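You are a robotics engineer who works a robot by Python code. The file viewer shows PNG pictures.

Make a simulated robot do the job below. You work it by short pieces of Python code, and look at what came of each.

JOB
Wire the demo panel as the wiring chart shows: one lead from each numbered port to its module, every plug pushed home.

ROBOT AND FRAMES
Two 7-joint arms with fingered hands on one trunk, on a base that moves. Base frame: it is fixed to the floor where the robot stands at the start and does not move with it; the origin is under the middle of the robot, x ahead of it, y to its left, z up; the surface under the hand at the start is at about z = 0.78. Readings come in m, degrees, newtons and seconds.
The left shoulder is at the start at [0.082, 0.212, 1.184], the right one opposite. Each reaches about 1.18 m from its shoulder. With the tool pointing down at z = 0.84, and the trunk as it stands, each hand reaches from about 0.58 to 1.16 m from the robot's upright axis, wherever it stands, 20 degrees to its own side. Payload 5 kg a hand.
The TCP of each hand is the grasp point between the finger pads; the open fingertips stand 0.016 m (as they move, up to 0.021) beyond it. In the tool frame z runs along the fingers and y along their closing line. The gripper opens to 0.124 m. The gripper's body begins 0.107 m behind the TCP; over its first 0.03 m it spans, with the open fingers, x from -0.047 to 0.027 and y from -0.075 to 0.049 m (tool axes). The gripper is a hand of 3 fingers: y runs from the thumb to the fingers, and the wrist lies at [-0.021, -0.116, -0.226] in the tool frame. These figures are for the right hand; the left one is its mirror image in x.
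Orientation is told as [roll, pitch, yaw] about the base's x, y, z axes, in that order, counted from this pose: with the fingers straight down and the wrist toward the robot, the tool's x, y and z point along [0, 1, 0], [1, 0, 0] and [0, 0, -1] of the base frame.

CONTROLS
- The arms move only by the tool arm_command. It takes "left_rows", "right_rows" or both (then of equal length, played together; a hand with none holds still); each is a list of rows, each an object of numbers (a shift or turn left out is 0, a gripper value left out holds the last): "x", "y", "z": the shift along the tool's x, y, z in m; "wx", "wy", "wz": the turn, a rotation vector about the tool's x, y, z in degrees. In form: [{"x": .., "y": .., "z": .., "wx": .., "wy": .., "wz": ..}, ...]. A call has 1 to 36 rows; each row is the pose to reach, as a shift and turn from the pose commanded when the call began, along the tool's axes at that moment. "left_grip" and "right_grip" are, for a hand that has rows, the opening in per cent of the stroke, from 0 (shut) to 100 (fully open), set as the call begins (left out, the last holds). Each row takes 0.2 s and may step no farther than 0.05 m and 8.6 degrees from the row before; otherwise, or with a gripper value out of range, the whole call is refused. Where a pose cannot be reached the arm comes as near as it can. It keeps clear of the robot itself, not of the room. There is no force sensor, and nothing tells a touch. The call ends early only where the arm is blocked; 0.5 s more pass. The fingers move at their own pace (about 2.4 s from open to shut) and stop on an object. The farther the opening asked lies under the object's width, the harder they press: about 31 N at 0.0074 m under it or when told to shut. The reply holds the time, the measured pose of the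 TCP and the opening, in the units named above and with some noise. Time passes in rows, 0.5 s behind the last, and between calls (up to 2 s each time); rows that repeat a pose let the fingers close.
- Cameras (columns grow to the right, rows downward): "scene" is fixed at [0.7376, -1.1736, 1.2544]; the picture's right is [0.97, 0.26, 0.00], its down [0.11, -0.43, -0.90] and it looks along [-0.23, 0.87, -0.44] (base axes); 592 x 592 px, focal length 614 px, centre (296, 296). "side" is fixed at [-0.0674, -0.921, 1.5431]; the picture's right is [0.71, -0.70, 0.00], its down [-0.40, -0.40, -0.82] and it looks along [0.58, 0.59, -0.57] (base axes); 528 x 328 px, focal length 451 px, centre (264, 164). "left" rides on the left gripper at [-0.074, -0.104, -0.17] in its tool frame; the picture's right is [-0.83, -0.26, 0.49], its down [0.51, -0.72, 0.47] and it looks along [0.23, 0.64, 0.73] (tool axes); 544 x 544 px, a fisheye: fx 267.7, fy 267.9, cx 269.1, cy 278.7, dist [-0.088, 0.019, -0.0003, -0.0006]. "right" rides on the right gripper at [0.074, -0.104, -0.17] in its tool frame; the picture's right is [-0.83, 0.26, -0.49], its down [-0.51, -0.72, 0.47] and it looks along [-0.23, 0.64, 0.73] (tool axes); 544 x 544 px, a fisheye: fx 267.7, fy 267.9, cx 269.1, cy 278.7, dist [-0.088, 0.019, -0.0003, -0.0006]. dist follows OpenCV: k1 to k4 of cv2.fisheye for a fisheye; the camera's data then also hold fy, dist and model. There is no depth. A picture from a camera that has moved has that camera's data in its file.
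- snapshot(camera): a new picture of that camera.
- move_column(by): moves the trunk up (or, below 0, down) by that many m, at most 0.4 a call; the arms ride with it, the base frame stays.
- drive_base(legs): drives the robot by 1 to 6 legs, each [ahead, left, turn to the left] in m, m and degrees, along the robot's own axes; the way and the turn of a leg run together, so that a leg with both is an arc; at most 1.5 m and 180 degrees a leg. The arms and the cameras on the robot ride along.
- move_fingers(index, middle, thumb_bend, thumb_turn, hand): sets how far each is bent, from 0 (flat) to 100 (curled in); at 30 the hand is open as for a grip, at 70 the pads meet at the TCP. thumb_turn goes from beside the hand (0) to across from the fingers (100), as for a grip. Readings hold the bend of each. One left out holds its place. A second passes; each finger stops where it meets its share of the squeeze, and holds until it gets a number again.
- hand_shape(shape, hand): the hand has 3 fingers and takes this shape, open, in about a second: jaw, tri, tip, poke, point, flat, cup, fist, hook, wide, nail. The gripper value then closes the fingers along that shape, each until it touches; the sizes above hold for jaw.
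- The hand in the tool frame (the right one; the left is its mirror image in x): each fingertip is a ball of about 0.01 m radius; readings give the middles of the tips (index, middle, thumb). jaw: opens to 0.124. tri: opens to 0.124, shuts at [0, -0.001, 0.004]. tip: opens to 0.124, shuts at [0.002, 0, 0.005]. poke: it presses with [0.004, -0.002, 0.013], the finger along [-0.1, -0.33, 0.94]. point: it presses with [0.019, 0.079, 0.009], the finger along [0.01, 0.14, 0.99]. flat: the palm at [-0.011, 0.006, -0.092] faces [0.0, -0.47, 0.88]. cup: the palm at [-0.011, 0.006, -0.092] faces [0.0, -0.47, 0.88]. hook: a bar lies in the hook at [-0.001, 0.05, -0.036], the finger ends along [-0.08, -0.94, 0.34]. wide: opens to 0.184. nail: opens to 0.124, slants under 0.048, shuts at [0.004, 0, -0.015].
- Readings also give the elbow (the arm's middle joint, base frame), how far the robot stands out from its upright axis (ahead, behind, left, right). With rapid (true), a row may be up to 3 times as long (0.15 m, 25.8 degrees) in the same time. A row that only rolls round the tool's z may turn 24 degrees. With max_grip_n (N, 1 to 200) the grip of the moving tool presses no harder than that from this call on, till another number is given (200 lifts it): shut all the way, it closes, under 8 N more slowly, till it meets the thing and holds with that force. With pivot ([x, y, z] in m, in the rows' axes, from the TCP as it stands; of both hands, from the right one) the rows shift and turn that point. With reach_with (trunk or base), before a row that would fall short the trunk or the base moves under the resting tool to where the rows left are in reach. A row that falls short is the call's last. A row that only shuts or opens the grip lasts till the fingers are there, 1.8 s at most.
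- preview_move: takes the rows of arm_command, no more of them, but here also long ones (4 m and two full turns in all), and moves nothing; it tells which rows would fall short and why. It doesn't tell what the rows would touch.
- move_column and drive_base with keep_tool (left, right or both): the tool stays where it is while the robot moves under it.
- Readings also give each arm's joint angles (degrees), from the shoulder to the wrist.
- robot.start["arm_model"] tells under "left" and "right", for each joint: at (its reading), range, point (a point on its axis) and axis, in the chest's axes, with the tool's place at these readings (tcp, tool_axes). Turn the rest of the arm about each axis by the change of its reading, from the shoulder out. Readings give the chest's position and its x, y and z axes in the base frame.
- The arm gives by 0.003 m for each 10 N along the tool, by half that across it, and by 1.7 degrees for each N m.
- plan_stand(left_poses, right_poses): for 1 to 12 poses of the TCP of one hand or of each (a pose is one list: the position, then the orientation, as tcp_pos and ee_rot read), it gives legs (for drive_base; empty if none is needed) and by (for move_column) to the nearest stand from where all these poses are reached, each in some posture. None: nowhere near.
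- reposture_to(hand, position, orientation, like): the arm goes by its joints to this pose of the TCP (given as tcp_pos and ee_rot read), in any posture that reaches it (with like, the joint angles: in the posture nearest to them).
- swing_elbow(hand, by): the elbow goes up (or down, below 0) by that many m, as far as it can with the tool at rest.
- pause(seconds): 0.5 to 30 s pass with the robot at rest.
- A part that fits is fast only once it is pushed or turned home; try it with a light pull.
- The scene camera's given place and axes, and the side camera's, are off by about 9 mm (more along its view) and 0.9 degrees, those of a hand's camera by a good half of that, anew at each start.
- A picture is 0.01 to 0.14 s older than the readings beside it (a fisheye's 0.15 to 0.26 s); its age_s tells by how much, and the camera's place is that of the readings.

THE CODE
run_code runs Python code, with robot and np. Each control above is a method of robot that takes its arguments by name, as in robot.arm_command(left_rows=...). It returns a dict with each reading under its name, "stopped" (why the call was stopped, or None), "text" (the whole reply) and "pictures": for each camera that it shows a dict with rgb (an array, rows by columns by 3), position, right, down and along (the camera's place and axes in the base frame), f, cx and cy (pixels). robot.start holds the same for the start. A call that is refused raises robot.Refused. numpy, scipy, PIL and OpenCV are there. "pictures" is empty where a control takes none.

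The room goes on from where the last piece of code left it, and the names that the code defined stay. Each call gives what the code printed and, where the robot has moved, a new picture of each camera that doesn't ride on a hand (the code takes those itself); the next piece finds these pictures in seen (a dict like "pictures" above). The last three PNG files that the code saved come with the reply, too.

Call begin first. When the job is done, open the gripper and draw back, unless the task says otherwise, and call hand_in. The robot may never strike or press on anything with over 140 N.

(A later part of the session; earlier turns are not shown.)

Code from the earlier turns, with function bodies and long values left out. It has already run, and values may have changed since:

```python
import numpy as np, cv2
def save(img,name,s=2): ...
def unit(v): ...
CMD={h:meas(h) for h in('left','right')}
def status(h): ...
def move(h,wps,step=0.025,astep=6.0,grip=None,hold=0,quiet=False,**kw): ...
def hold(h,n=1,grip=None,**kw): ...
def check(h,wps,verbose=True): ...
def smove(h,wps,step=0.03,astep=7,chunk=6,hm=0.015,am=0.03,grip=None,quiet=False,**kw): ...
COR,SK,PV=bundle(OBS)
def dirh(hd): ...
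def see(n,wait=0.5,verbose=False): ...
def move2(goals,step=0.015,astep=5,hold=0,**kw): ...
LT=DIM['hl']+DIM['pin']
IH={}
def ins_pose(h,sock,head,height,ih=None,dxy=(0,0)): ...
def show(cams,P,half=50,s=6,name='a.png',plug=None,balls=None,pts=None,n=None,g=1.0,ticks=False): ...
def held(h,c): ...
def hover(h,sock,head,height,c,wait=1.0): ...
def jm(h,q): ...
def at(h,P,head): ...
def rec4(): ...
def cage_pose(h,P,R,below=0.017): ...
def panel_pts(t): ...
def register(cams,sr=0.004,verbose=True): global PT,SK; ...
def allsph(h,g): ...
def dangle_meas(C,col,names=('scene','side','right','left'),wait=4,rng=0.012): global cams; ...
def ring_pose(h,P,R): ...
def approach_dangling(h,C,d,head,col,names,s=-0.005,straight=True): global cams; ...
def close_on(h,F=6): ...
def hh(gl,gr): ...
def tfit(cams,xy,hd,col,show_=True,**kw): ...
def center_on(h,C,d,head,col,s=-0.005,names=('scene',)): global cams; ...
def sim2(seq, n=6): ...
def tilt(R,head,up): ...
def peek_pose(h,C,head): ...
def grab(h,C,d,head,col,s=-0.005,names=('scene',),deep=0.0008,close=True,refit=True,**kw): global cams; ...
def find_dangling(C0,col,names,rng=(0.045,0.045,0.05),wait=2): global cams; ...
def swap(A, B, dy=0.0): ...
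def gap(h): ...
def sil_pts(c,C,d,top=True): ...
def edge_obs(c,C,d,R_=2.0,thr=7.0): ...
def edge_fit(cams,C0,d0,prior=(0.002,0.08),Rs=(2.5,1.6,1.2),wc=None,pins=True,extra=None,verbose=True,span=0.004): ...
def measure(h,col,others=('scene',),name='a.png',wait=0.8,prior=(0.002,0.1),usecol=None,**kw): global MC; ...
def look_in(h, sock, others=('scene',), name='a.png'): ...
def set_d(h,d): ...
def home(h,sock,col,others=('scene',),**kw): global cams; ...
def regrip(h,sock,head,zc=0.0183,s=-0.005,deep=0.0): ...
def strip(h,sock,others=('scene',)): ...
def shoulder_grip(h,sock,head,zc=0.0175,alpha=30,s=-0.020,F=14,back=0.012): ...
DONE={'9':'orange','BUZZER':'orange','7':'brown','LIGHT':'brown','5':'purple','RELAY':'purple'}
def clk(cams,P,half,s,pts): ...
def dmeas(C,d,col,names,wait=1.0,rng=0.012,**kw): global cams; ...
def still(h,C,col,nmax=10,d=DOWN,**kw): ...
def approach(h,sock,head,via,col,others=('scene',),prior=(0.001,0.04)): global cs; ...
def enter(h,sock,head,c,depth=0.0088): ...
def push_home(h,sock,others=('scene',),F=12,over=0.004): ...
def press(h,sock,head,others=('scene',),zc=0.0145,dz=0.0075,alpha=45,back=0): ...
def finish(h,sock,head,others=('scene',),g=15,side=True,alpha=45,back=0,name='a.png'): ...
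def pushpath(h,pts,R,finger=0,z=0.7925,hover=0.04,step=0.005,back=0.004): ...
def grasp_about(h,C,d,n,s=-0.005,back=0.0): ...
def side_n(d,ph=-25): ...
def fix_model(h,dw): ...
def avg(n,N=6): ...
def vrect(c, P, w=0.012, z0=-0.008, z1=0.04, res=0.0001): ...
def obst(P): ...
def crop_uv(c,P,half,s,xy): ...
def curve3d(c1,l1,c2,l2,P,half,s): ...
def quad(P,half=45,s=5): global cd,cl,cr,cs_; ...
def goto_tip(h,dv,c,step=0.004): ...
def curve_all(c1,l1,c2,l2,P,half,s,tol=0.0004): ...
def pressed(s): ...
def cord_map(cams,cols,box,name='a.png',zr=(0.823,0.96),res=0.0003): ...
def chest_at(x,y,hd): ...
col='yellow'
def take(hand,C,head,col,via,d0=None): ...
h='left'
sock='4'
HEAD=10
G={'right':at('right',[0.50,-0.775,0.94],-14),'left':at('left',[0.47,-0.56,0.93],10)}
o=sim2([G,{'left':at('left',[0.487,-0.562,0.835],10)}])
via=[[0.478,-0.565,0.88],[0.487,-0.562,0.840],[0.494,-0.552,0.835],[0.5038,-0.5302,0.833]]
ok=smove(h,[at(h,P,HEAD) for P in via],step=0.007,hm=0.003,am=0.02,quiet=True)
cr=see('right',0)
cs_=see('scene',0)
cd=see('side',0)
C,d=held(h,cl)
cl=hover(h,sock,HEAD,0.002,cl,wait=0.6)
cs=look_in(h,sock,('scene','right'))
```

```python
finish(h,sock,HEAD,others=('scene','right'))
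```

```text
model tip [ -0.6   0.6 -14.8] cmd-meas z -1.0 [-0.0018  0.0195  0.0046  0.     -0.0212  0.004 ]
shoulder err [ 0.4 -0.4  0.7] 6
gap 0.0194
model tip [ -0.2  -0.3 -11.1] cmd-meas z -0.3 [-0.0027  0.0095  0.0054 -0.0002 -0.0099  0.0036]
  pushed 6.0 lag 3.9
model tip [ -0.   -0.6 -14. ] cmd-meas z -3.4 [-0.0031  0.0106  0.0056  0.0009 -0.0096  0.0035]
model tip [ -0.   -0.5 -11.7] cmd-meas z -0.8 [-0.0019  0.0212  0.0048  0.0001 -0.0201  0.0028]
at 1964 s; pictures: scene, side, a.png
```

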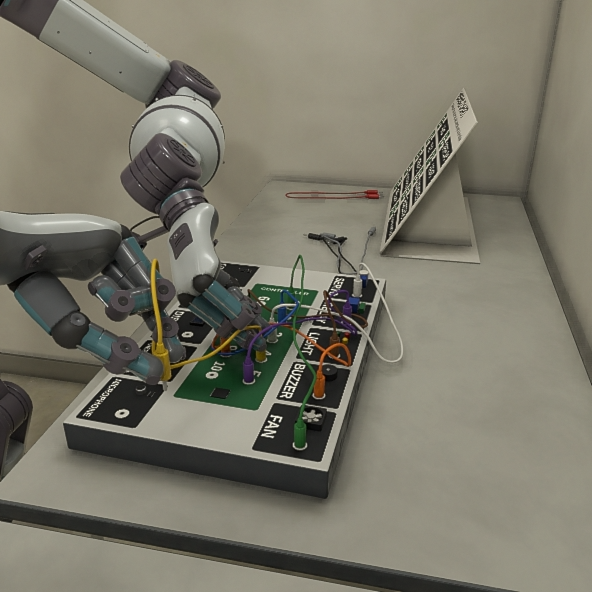

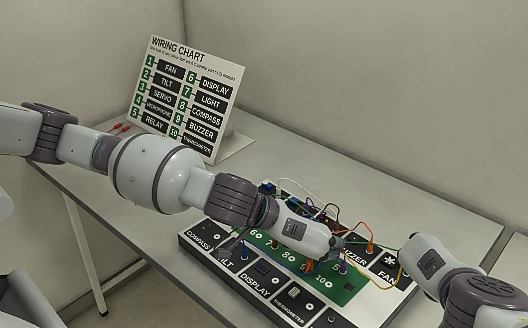

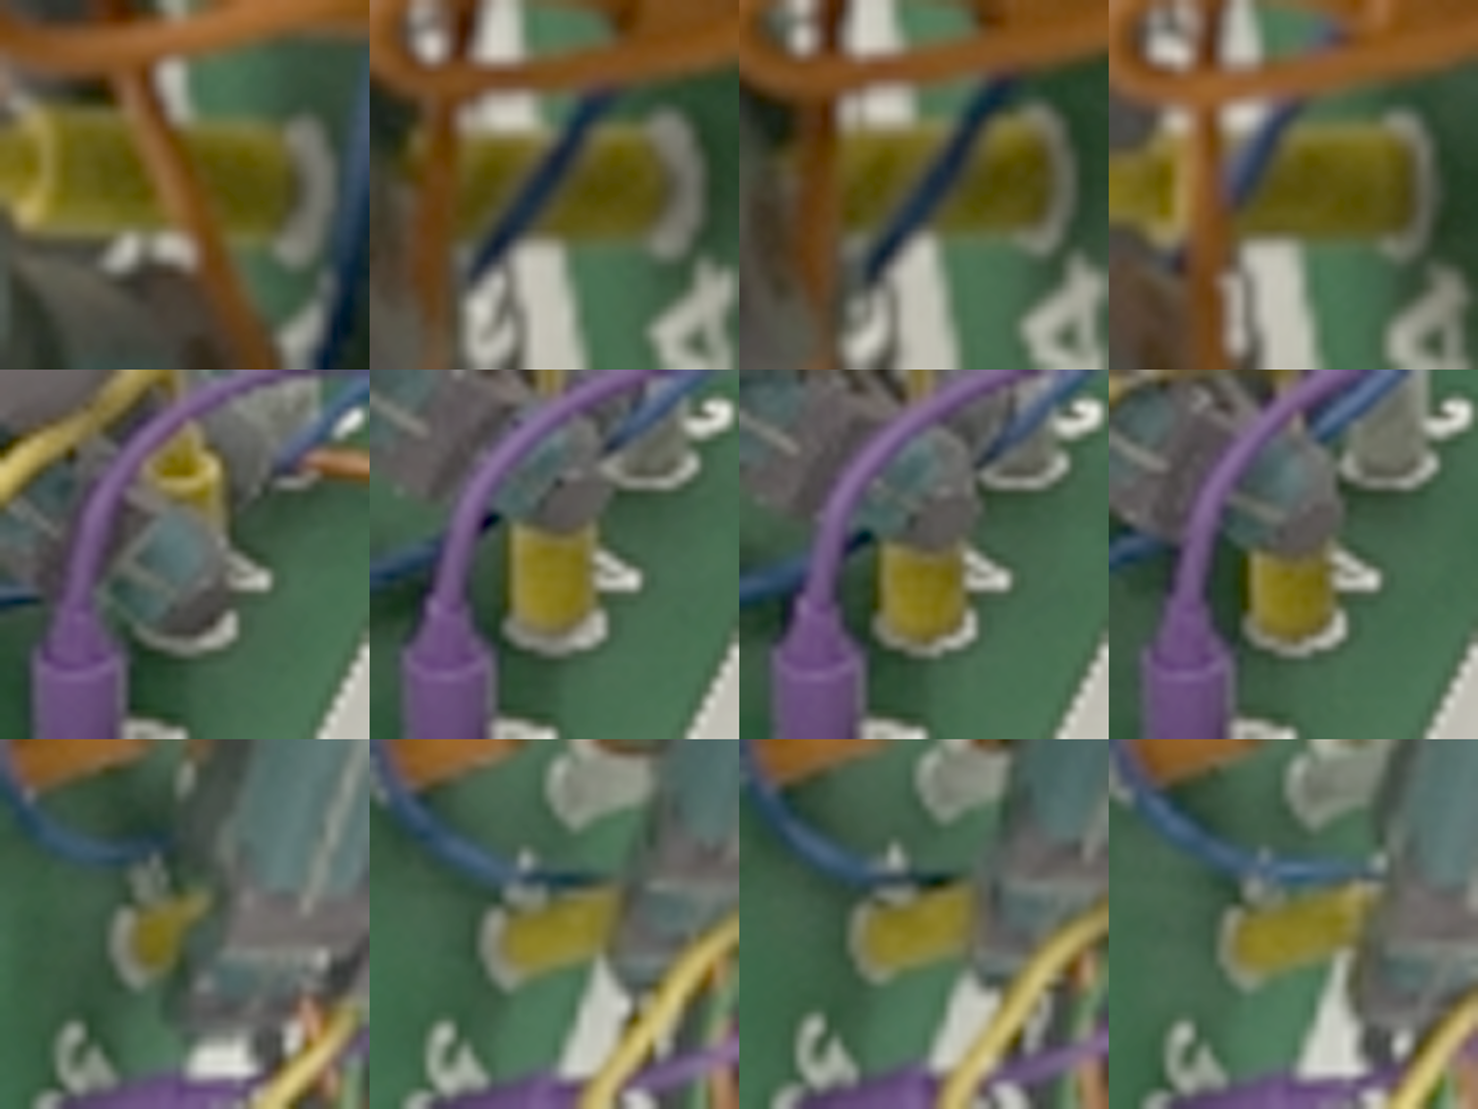

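```python
DONE['4']='yellow'; pressed('4')
hold(h,1,15,max_grip_n=6); p,R=CMD[h]
move(h,[(p+[0,0,0.004]-dirh(HEAD)*0.010,R),(p+[0,0,0.018]-dirh(HEAD)*0.030,R),(p+[0,0,0.035]-dirh(HEAD)*0.055,R)],step=0.007,quiet=True)
cl=see('left',0.6); cr=see('right',0); cs_=see('scene',0); cd=see('side',0)
show([cl,cr,cs_,cd],SK['4']+[-0.02,-0.02,0.04],half=80,s=4,n=2,g=0.8)
```

```text
at 1967 s; pictures: scene, side, a.png
```

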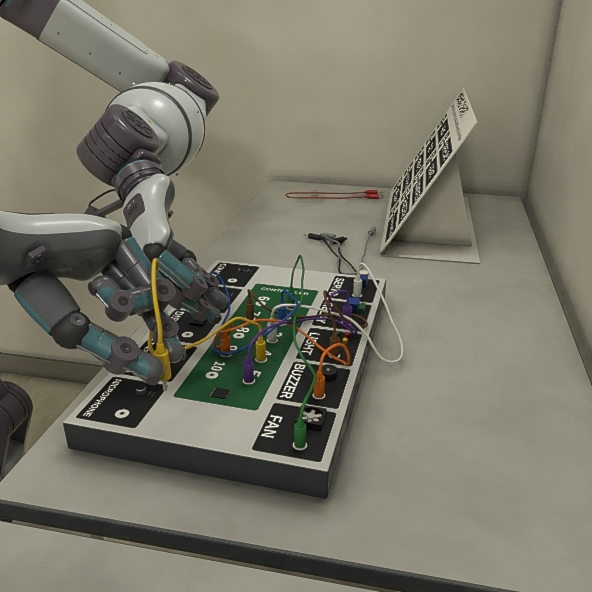

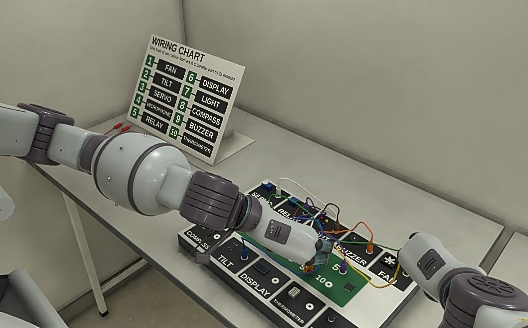

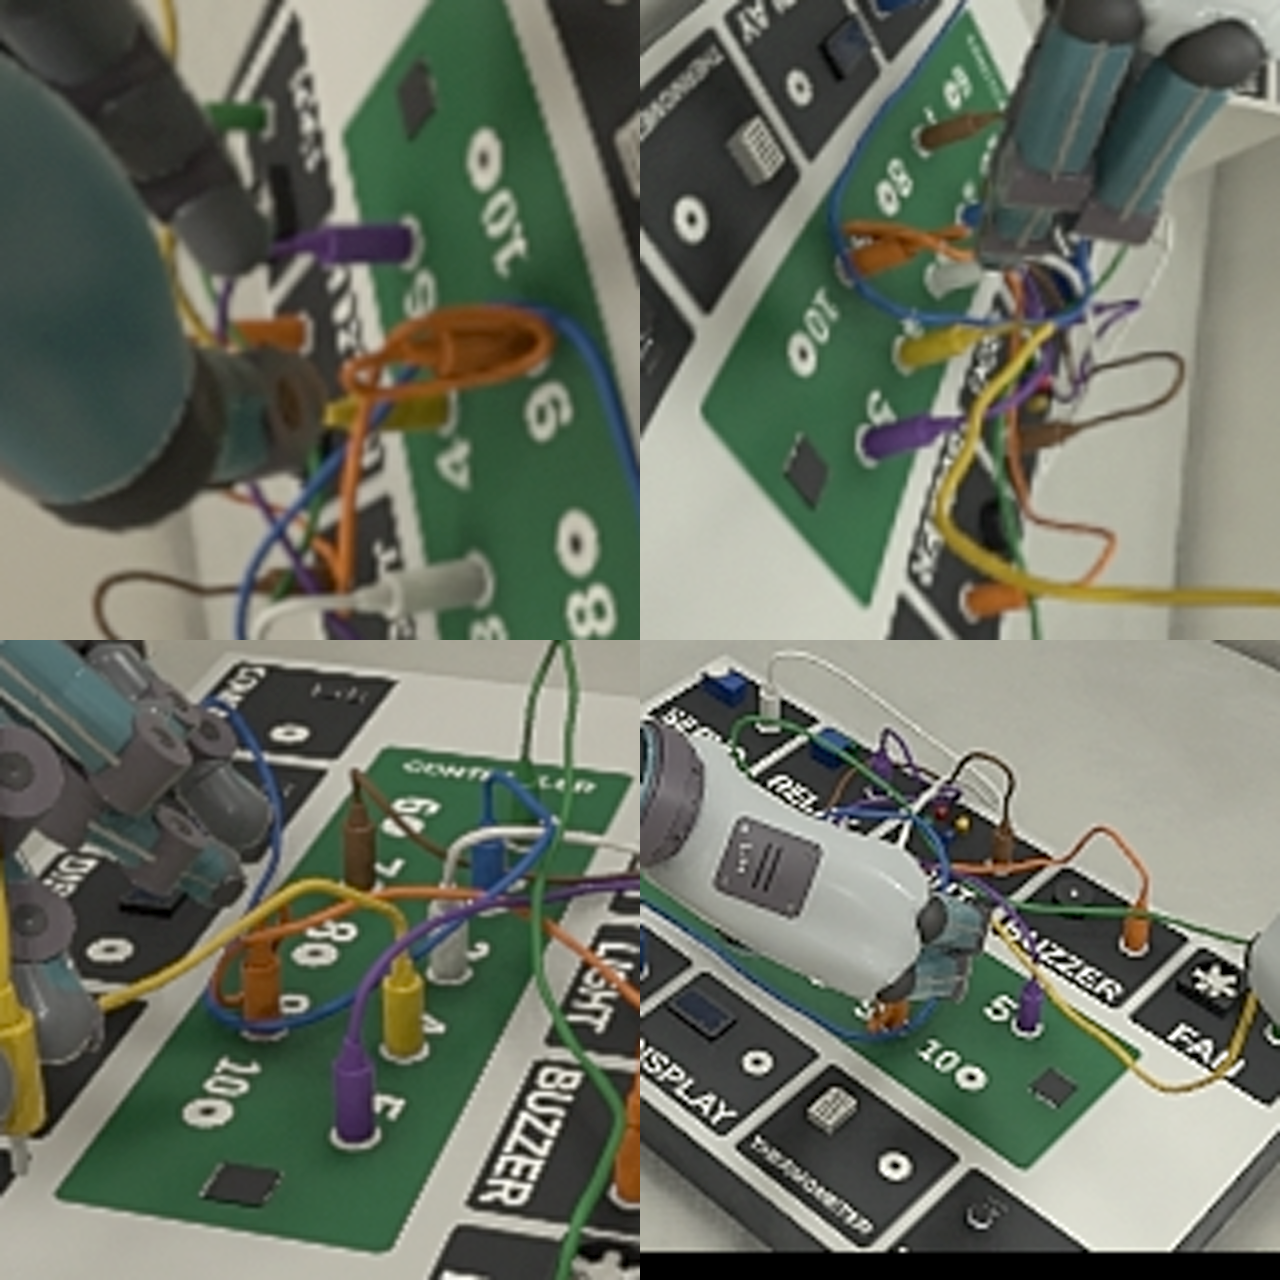

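```python
p,R=CMD['left']
ok=smove('left',[(p+[-0.01,0,0.06],R),(np.array([0.47,-0.40,0.98]),R)],step=0.02,quiet=True); print(ok)
h='right'; sock='MICROPHONE'
measure(h,col,('scene','left'),name='b.png')
via=[[0.44,-0.76,0.92],[0.395,-0.70,0.88]]
for HEAD in (-25,-15,-5,5):
    wp=[at(h,P,HEAD) for P in via]+[ins_pose(h,sock,HEAD,-0.012)]
    r=check(h,wp,verbose=False); print(HEAD,r,jm(h,r['q']))
```

```text
True
edges [('ri', 11, 4), ('sc', 10, 5), ('le', 11, 4)] pins [('ri', np.float64(0.0)), ('ri', np.float64(0.0)), ('ri', np.float64(-0.1)), ('sc', np.float64(0.1)), ('le', np.float64(0.5)), ('le', np.float64(0.6)), ('le', np.float64(0.7))] moved [ 0.2  0.1 -0.7] tip [-0.4  0.6 -0.7]
IH (array([ 0.006 , -0.0012,  0.0072]), array([ 0.6831, -0.1594,  0.7127])) tip change mm [-0.6  0.3  0.5] nr [5, None, 7] d [ 0.048  0.005 -0.999] gap 0.0275
-25 {'hand': (0.013, 'panel'), 'arm': (0.109, 'mini'), 'aa': 0.166, 'ok': True, 'q': array([  89.,   65., -120.,  129.,  -27.,  -46.,   53.])} 15.0
-15 {'hand': (0.014, 'panel'), 'arm': (0.103, 'mini'), 'aa': 0.171, 'ok': True, 'q': array([  87.,   69., -117.,  126.,  -31.,  -31.,   51.])} 18.0
-5 {'hand': (0.016, 'panel'), 'arm': (0.098, 'mini'), 'aa': 0.177, 'ok': True, 'q': array([  78.,   72., -104.,  123.,  -30.,  -16.,   43.])} 21.0
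5 {'hand': (0.019, 'panel'), 'arm': (0.084, 'mini'), 'aa': 0.184, 'ok': True, 'q': array([ 73.,  73., -97., 120.,  -7.,  -1.,  15.])} 24.0
at 1971 s; pictures: scene, side, b.png
```

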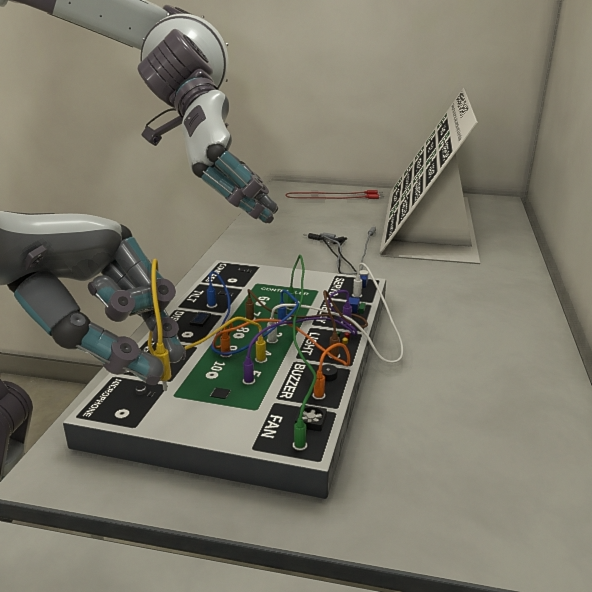

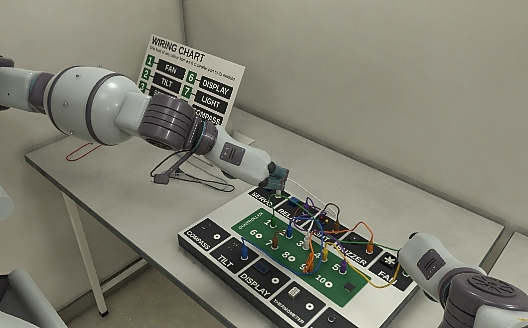

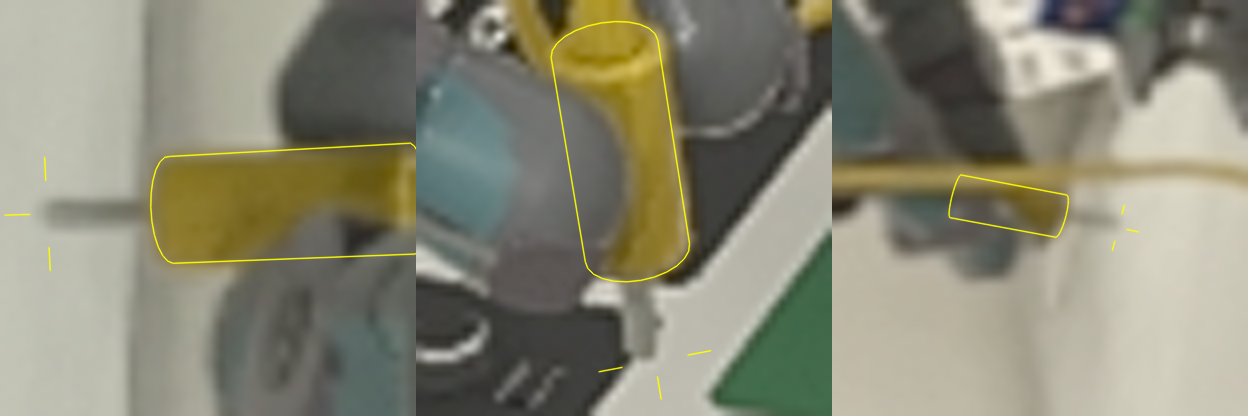

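```python
HEAD=-15; others=('scene','left')
ok=approach(h,sock,HEAD,via,col,others,prior=(0.001,0.06)); print(ok)
```

```text
edges [('ri', 11, 4), ('sc', 9, 5), ('le', 6, 3)] pins [('ri', np.float64(0.0)), ('ri', np.float64(-0.0)), ('ri', np.float64(-0.0)), ('sc', np.float64(0.0)), ('sc', np.float64(-0.0)), ('sc', np.float64(-0.1)), ('le', np.float64(-0.3))] moved [ 0.6  0.1 -0.3] tip [-1.1 -0.4 -0.2]
IH (array([ 0.0058, -0.0009,  0.0078]), array([ 0.7171, -0.197 ,  0.6686])) tip change mm [ 0.7 -0.7 -0.6] nr [2, None, 6] d [-0.057 -0.021 -0.998] gap 0.0275
tip-sock [-0.3 -0.1  6.1] d [-0.005 -0.001 -1.   ] w 0.0069 nr 1
tip-sock [0.7 0.6 1.7] d [ 0.004  0.003 -1.   ] w 0.0069 nr 2
model tip-sock [0.7 0.6 1.8] nr 2 gap 0.0275
True
at 1982 s; pictures: scene, side, b.png, a.png
```

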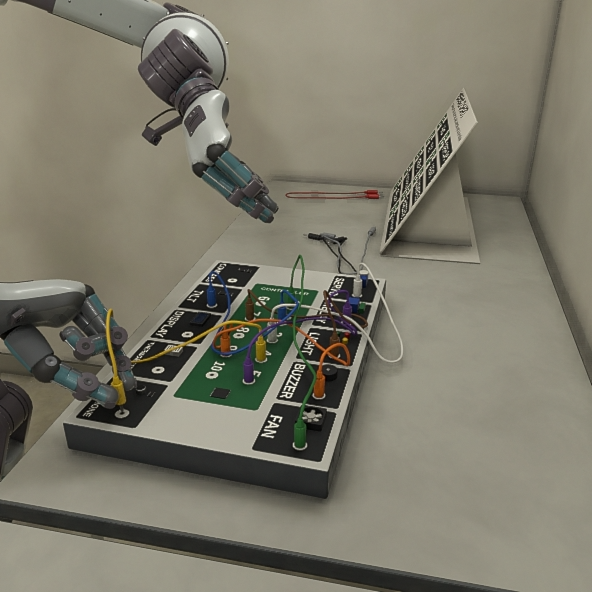

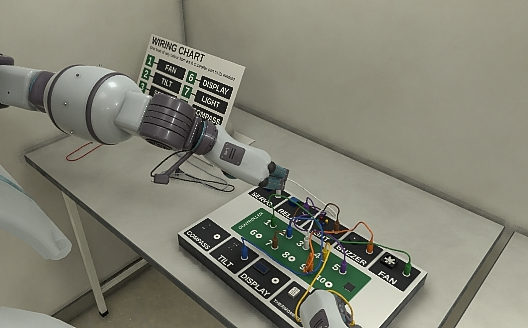

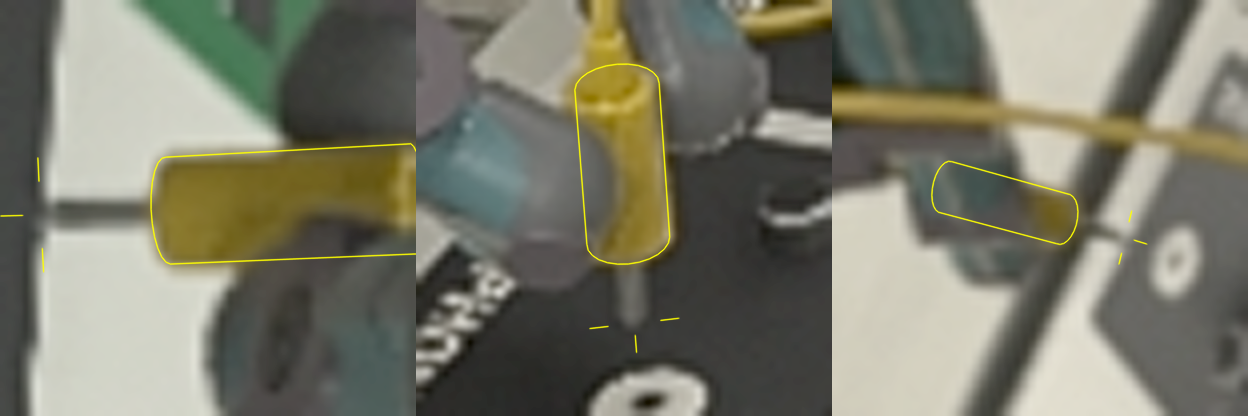

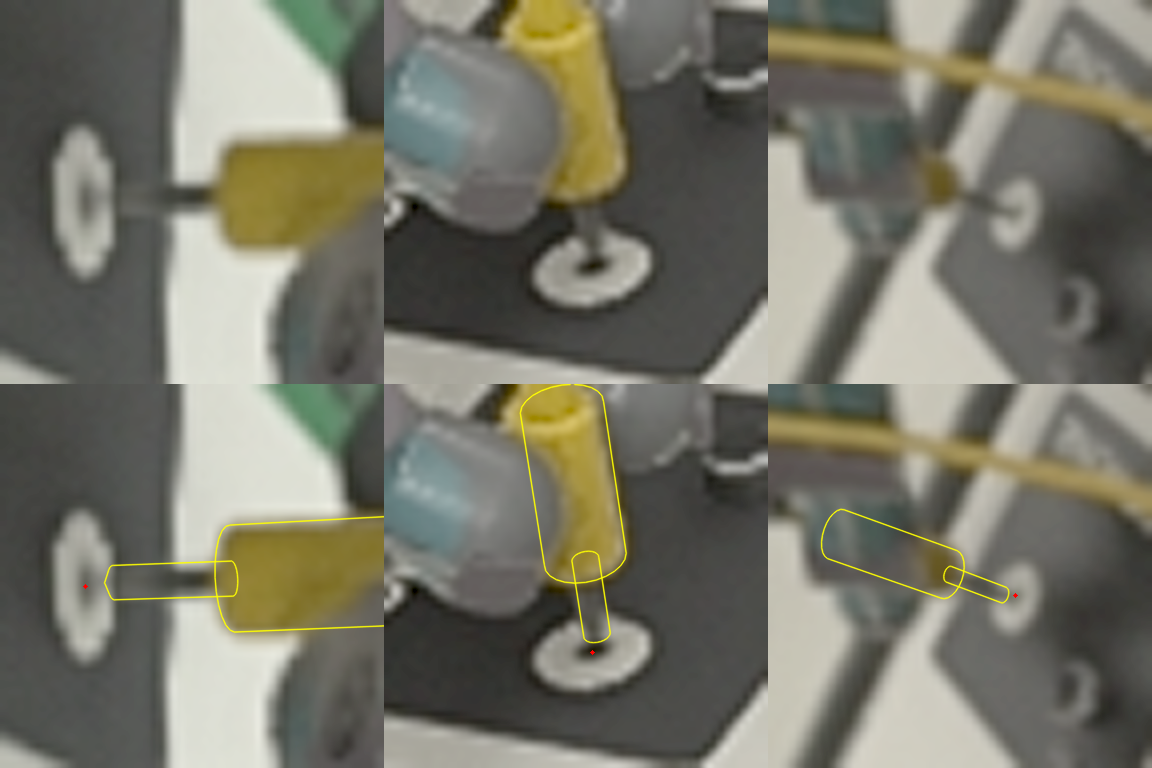

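```python
Ch,dh=IH[h]; dn=unit(dh+unit(np.array([0.6831,-0.1594,0.7127]))); IH[h]=(Ch+dh*LT-dn*LT,dn)
cr=hover(h,sock,HEAD,0.002,cs[0],wait=0.6)
enter(h,sock,HEAD,cr); cs=look_in(h,sock,others)
```

```text
tip-sock [-0.8  0.3  2.4] d [-0.005  0.003 -1.   ] w 0.0069 nr 2
model tip-sock [-0.3  1.  -8.9] nr None gap 0.0275
at 1986 s; pictures: scene, side, a.png
```

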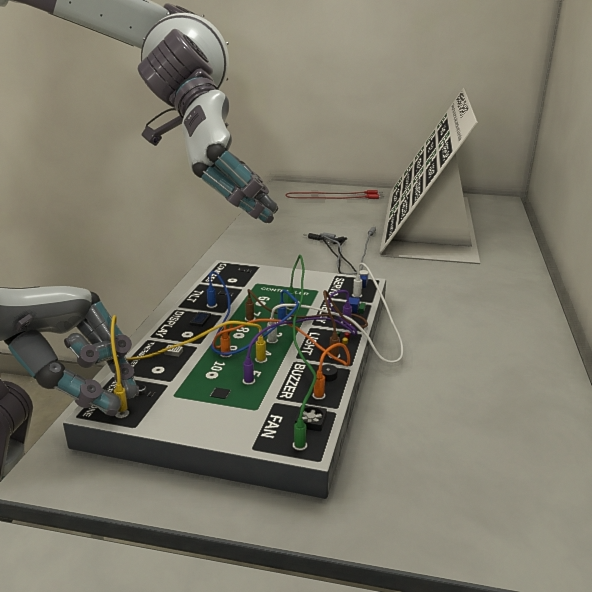

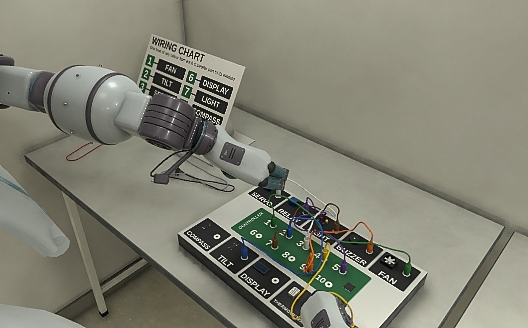

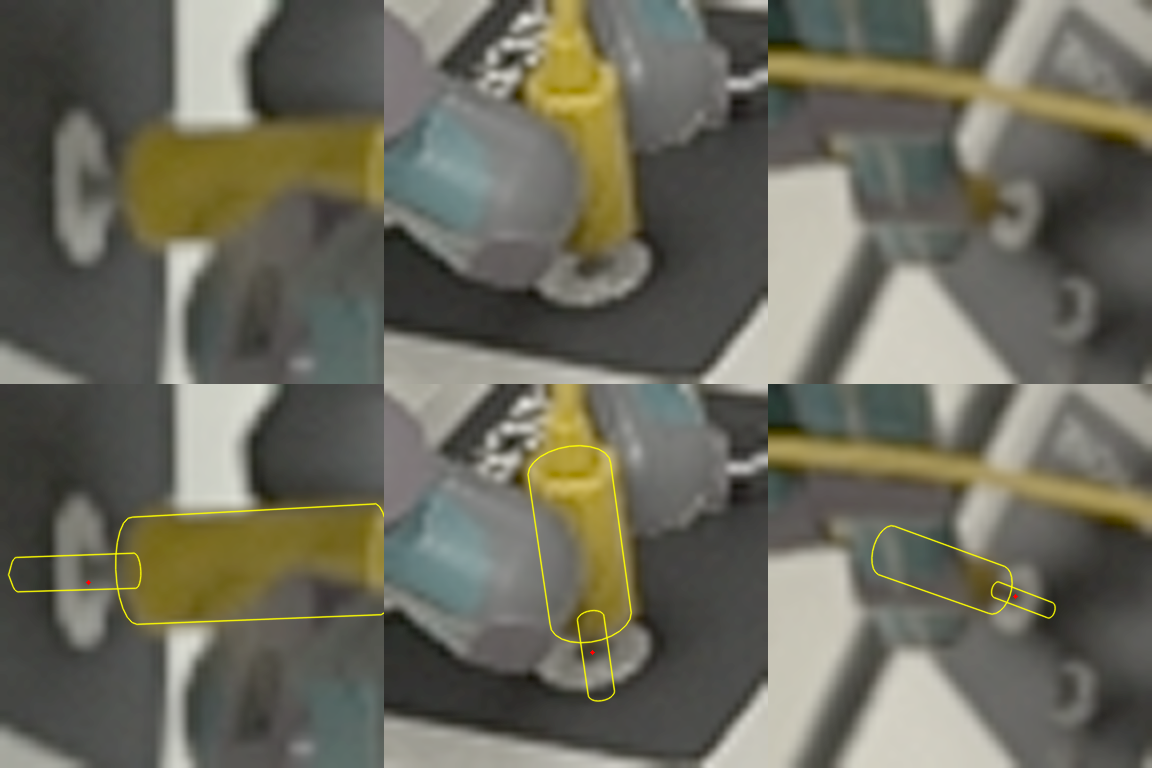

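```python
finish(h,sock,HEAD,others=('scene',))
```

```text
model tip [  1.2  -0.8 -12.9] cmd-meas z -0.3 [ 0.0021  0.0187  0.0051 -0.0001 -0.0202  0.0032]
shoulder err [-0.8 -1.4 -0.2] 1
gap 0.0234
model tip [ -0.3   0.5 -10.8] cmd-meas z -0.0 [ 0.0039  0.0101  0.005  -0.0002 -0.0133  0.0029]
  pushed 6.0 lag 5.0
model tip [ -0.4  -0.1 -13.8] cmd-meas z -3.0 [ 0.0039  0.0101  0.005  -0.001  -0.0144  0.0027]
model tip [ -0.   -0.7 -11. ] cmd-meas z 0.1 [ 0.0017  0.0197  0.0052  0.0004 -0.02    0.0034]
at 2003 s; pictures: scene, side, a.png
```

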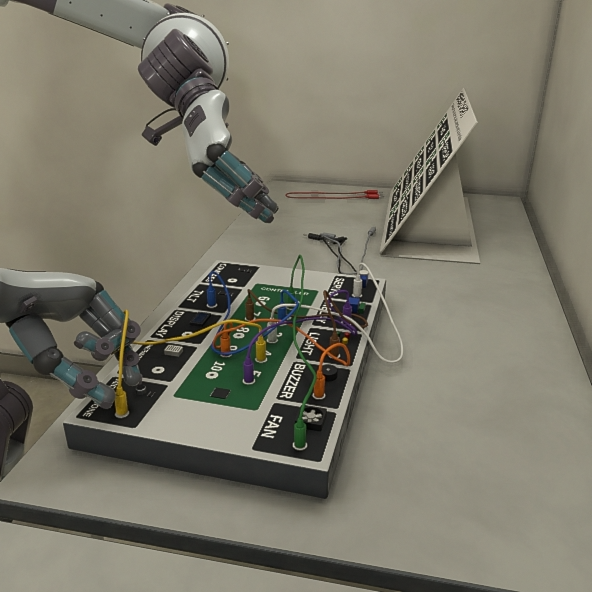

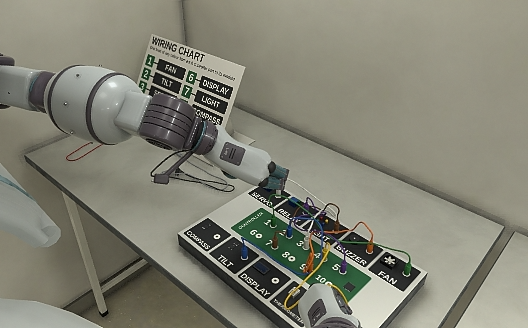

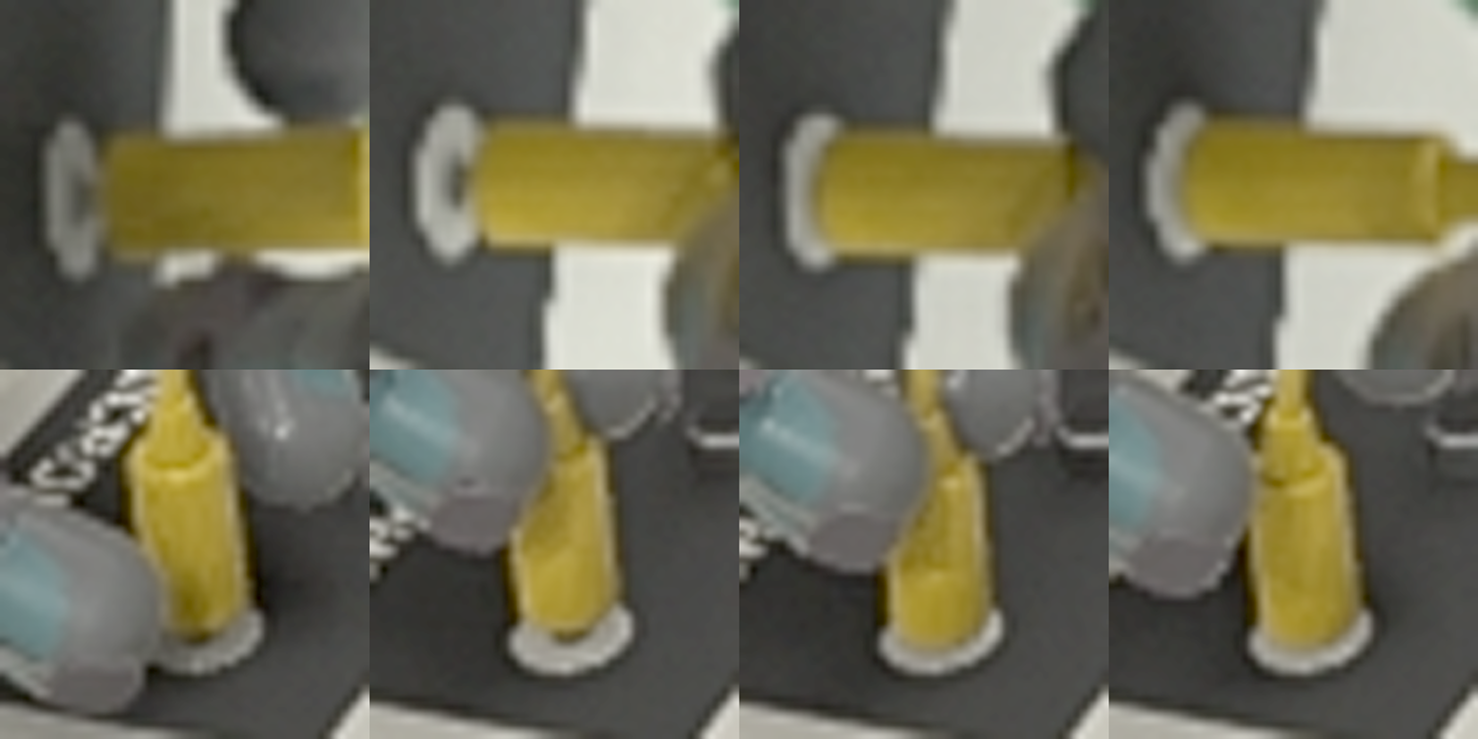

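```python
finish(h,sock,HEAD,others=('scene',),side=False)
```

```text
model tip [ -0.   -0.8 -11.1] cmd-meas z 0.2 [ 0.0017  0.0197  0.0052  0.0004 -0.02    0.0034]
shoulder err [-0.8 -1.5  0.1] 1
gap 0.0215
model tip [ -0.3  -0.1 -11.6] cmd-meas z -0.3 [ 0.0031  0.0104  0.0066 -0.0001 -0.0111  0.0035]
  pushed 6.0 lag 2.2
  pushed 8.5 lag 5.7
model tip [  0.4   1.3 -14.8] cmd-meas z -5.7 [ 0.0031  0.0104  0.0066 -0.002  -0.0101  0.0041]
model tip [ -0.4  -0.6 -14.4] cmd-meas z 0.6 [ 0.0015  0.0195  0.0051 -0.0002 -0.0212  0.0031]
at 2017 s; pictures: scene, side, a.png
```

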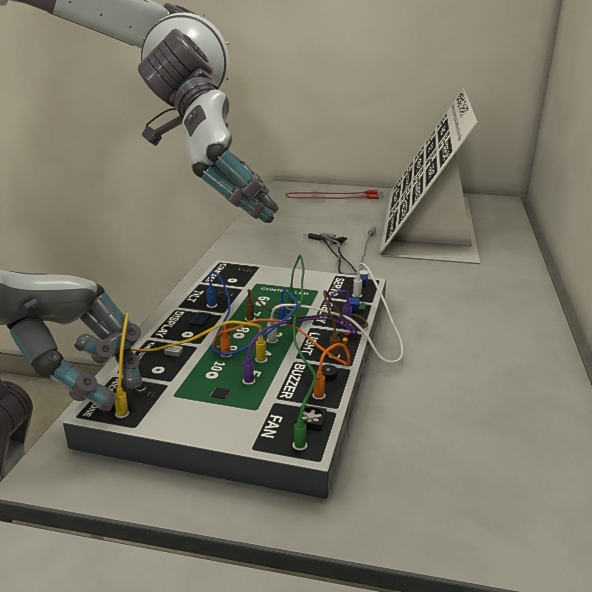

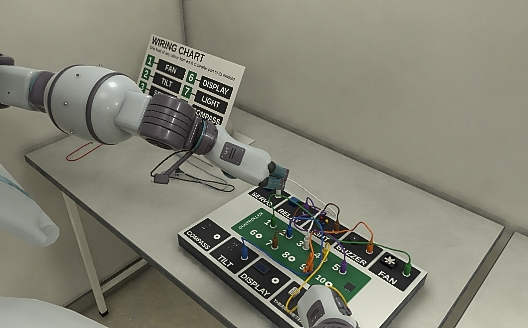

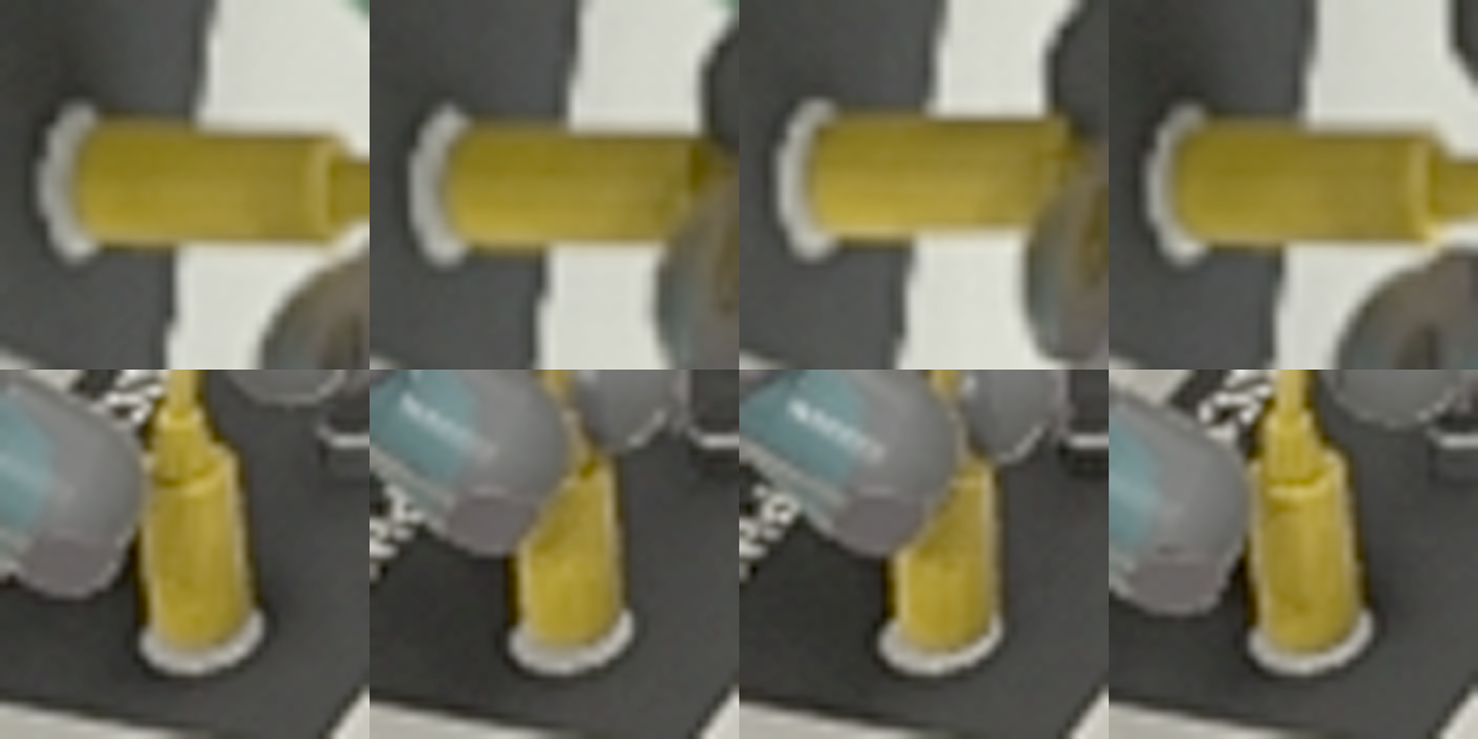

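```python
k0=avg('scene',5); r0=avg('right',4)
finish(h,sock,HEAD,others=('scene',),side=False,name='b.png')
k1=avg('scene',5); r1_=avg('right',4)
save(np.hstack([vrect(k0,SK[sock]),vrect(k1,SK[sock]),vrect(k1,SK['FAN']),vrect(k1,SK['4']),vrect(k1,SK['5']),vrect(r0,SK[sock]),vrect(r1_,SK[sock])]),'a.png',1)
```

```text
model tip [ -0.5  -0.8 -14.5] cmd-meas z 0.7 [ 0.0015  0.0195  0.0051 -0.0002 -0.0212  0.0031]
shoulder err [-0.4 -0.4 -0.1] 1
gap 0.0178
model tip [ -0.3   0.8 -10.9] cmd-meas z -0.3 [ 0.0049  0.0063  0.0062 -0.0009 -0.0115  0.0045]
  pushed 6.0 lag 3.6
model tip [ -1.5   1.1 -12.6] cmd-meas z -4.6 [ 0.004   0.0073  0.0059 -0.0027 -0.0104  0.0048]
model tip [ -0.7  -0.  -12.9] cmd-meas z 0.3 [ 0.0022  0.0195  0.0046 -0.0002 -0.0216  0.0031]
at 2028 s; pictures: scene, side, b.png, a.png
```

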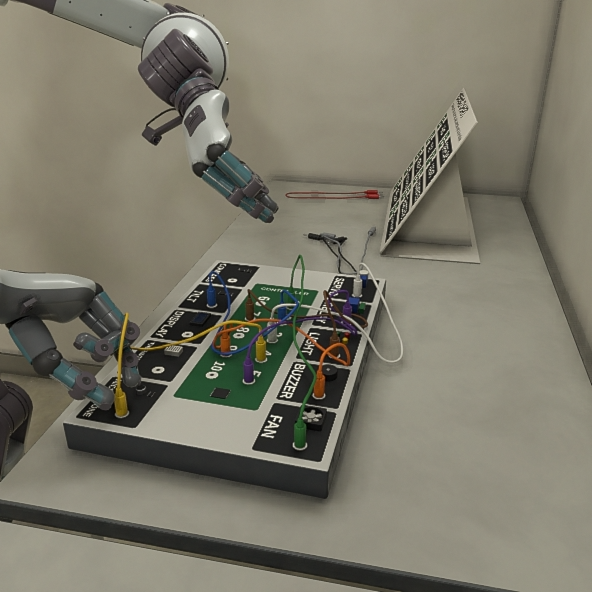

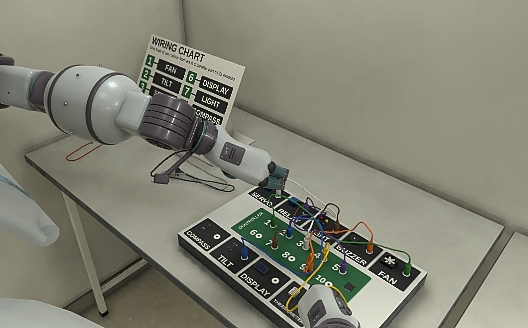

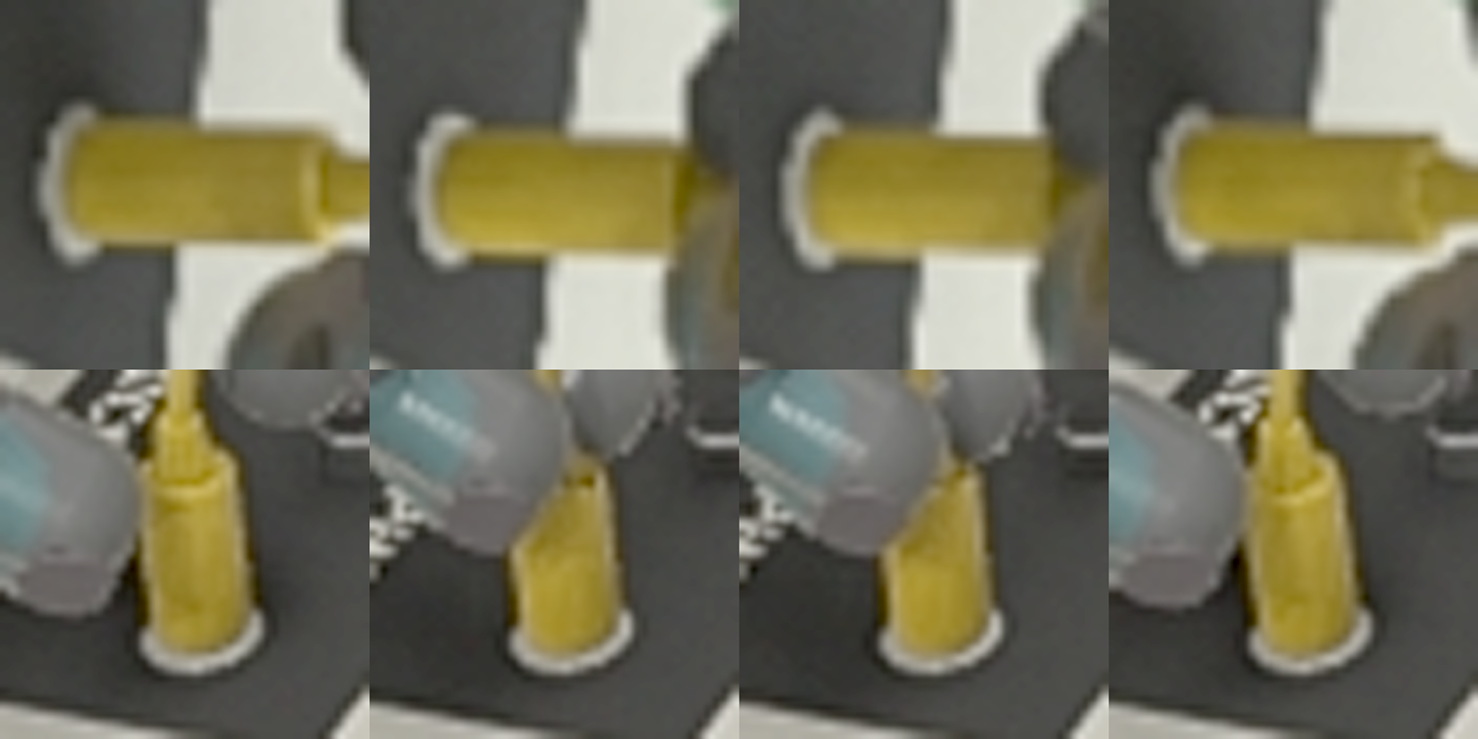

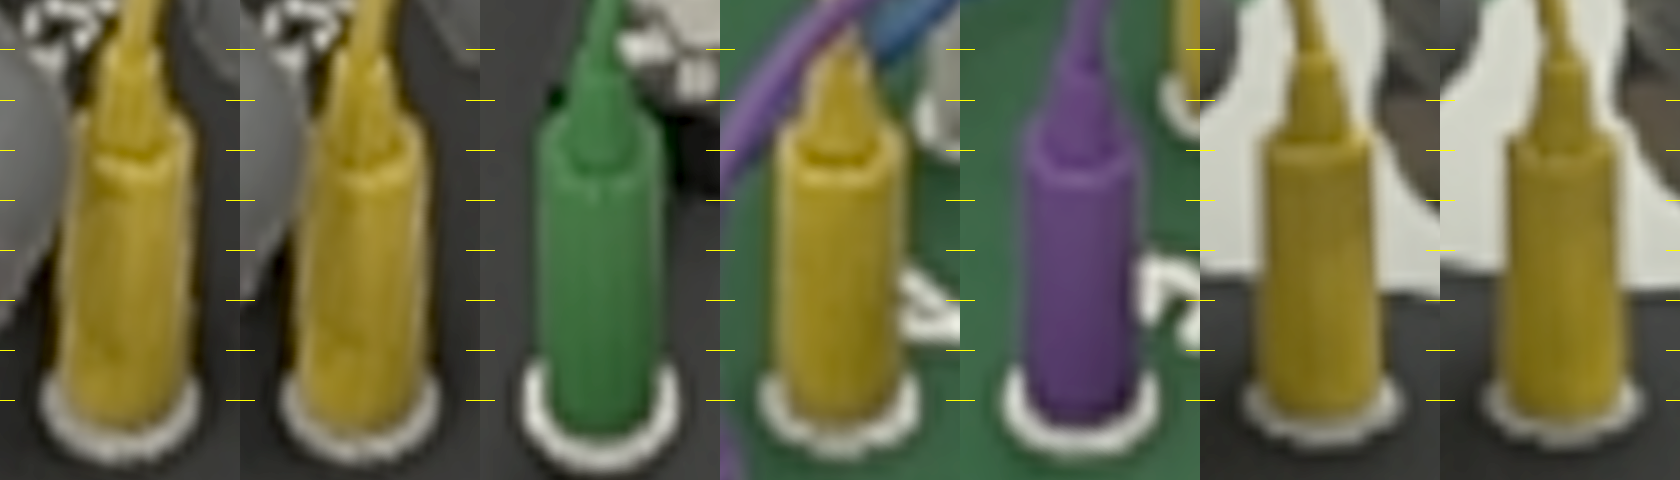

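```python
DONE['MICROPHONE']='yellow'; pressed('MICROPHONE')
p,R=CMD[h]
move(h,[(p+[0,0,0.004]-dirh(HEAD)*0.010,R),(p+[0,-0.004,0.012]-dirh(HEAD)*0.035,R),(p+[0,-0.015,0.02]-dirh(HEAD)*0.06,R)],step=0.007,quiet=True); status(h)
cl=see('left',0.6); cr=see('right',0); cs_=see('scene',0); cd=see('side',0)
show([cl,cr,cs_,cd],np.array([0.41,-0.61,0.86]),half=110,s=3,n=2,g=0.8)
```

```text
right p [ 0.3309 -0.679   0.8805] rpy [-44.5, -5.2, 73.3] w 0.0201 q [92.3, 72.4, -122.4, 136.3, -23.8, -37.8, 40.1] elb [0.033, -1.132, 1.2644]
at 2031 s; pictures: scene, side, a.png
```

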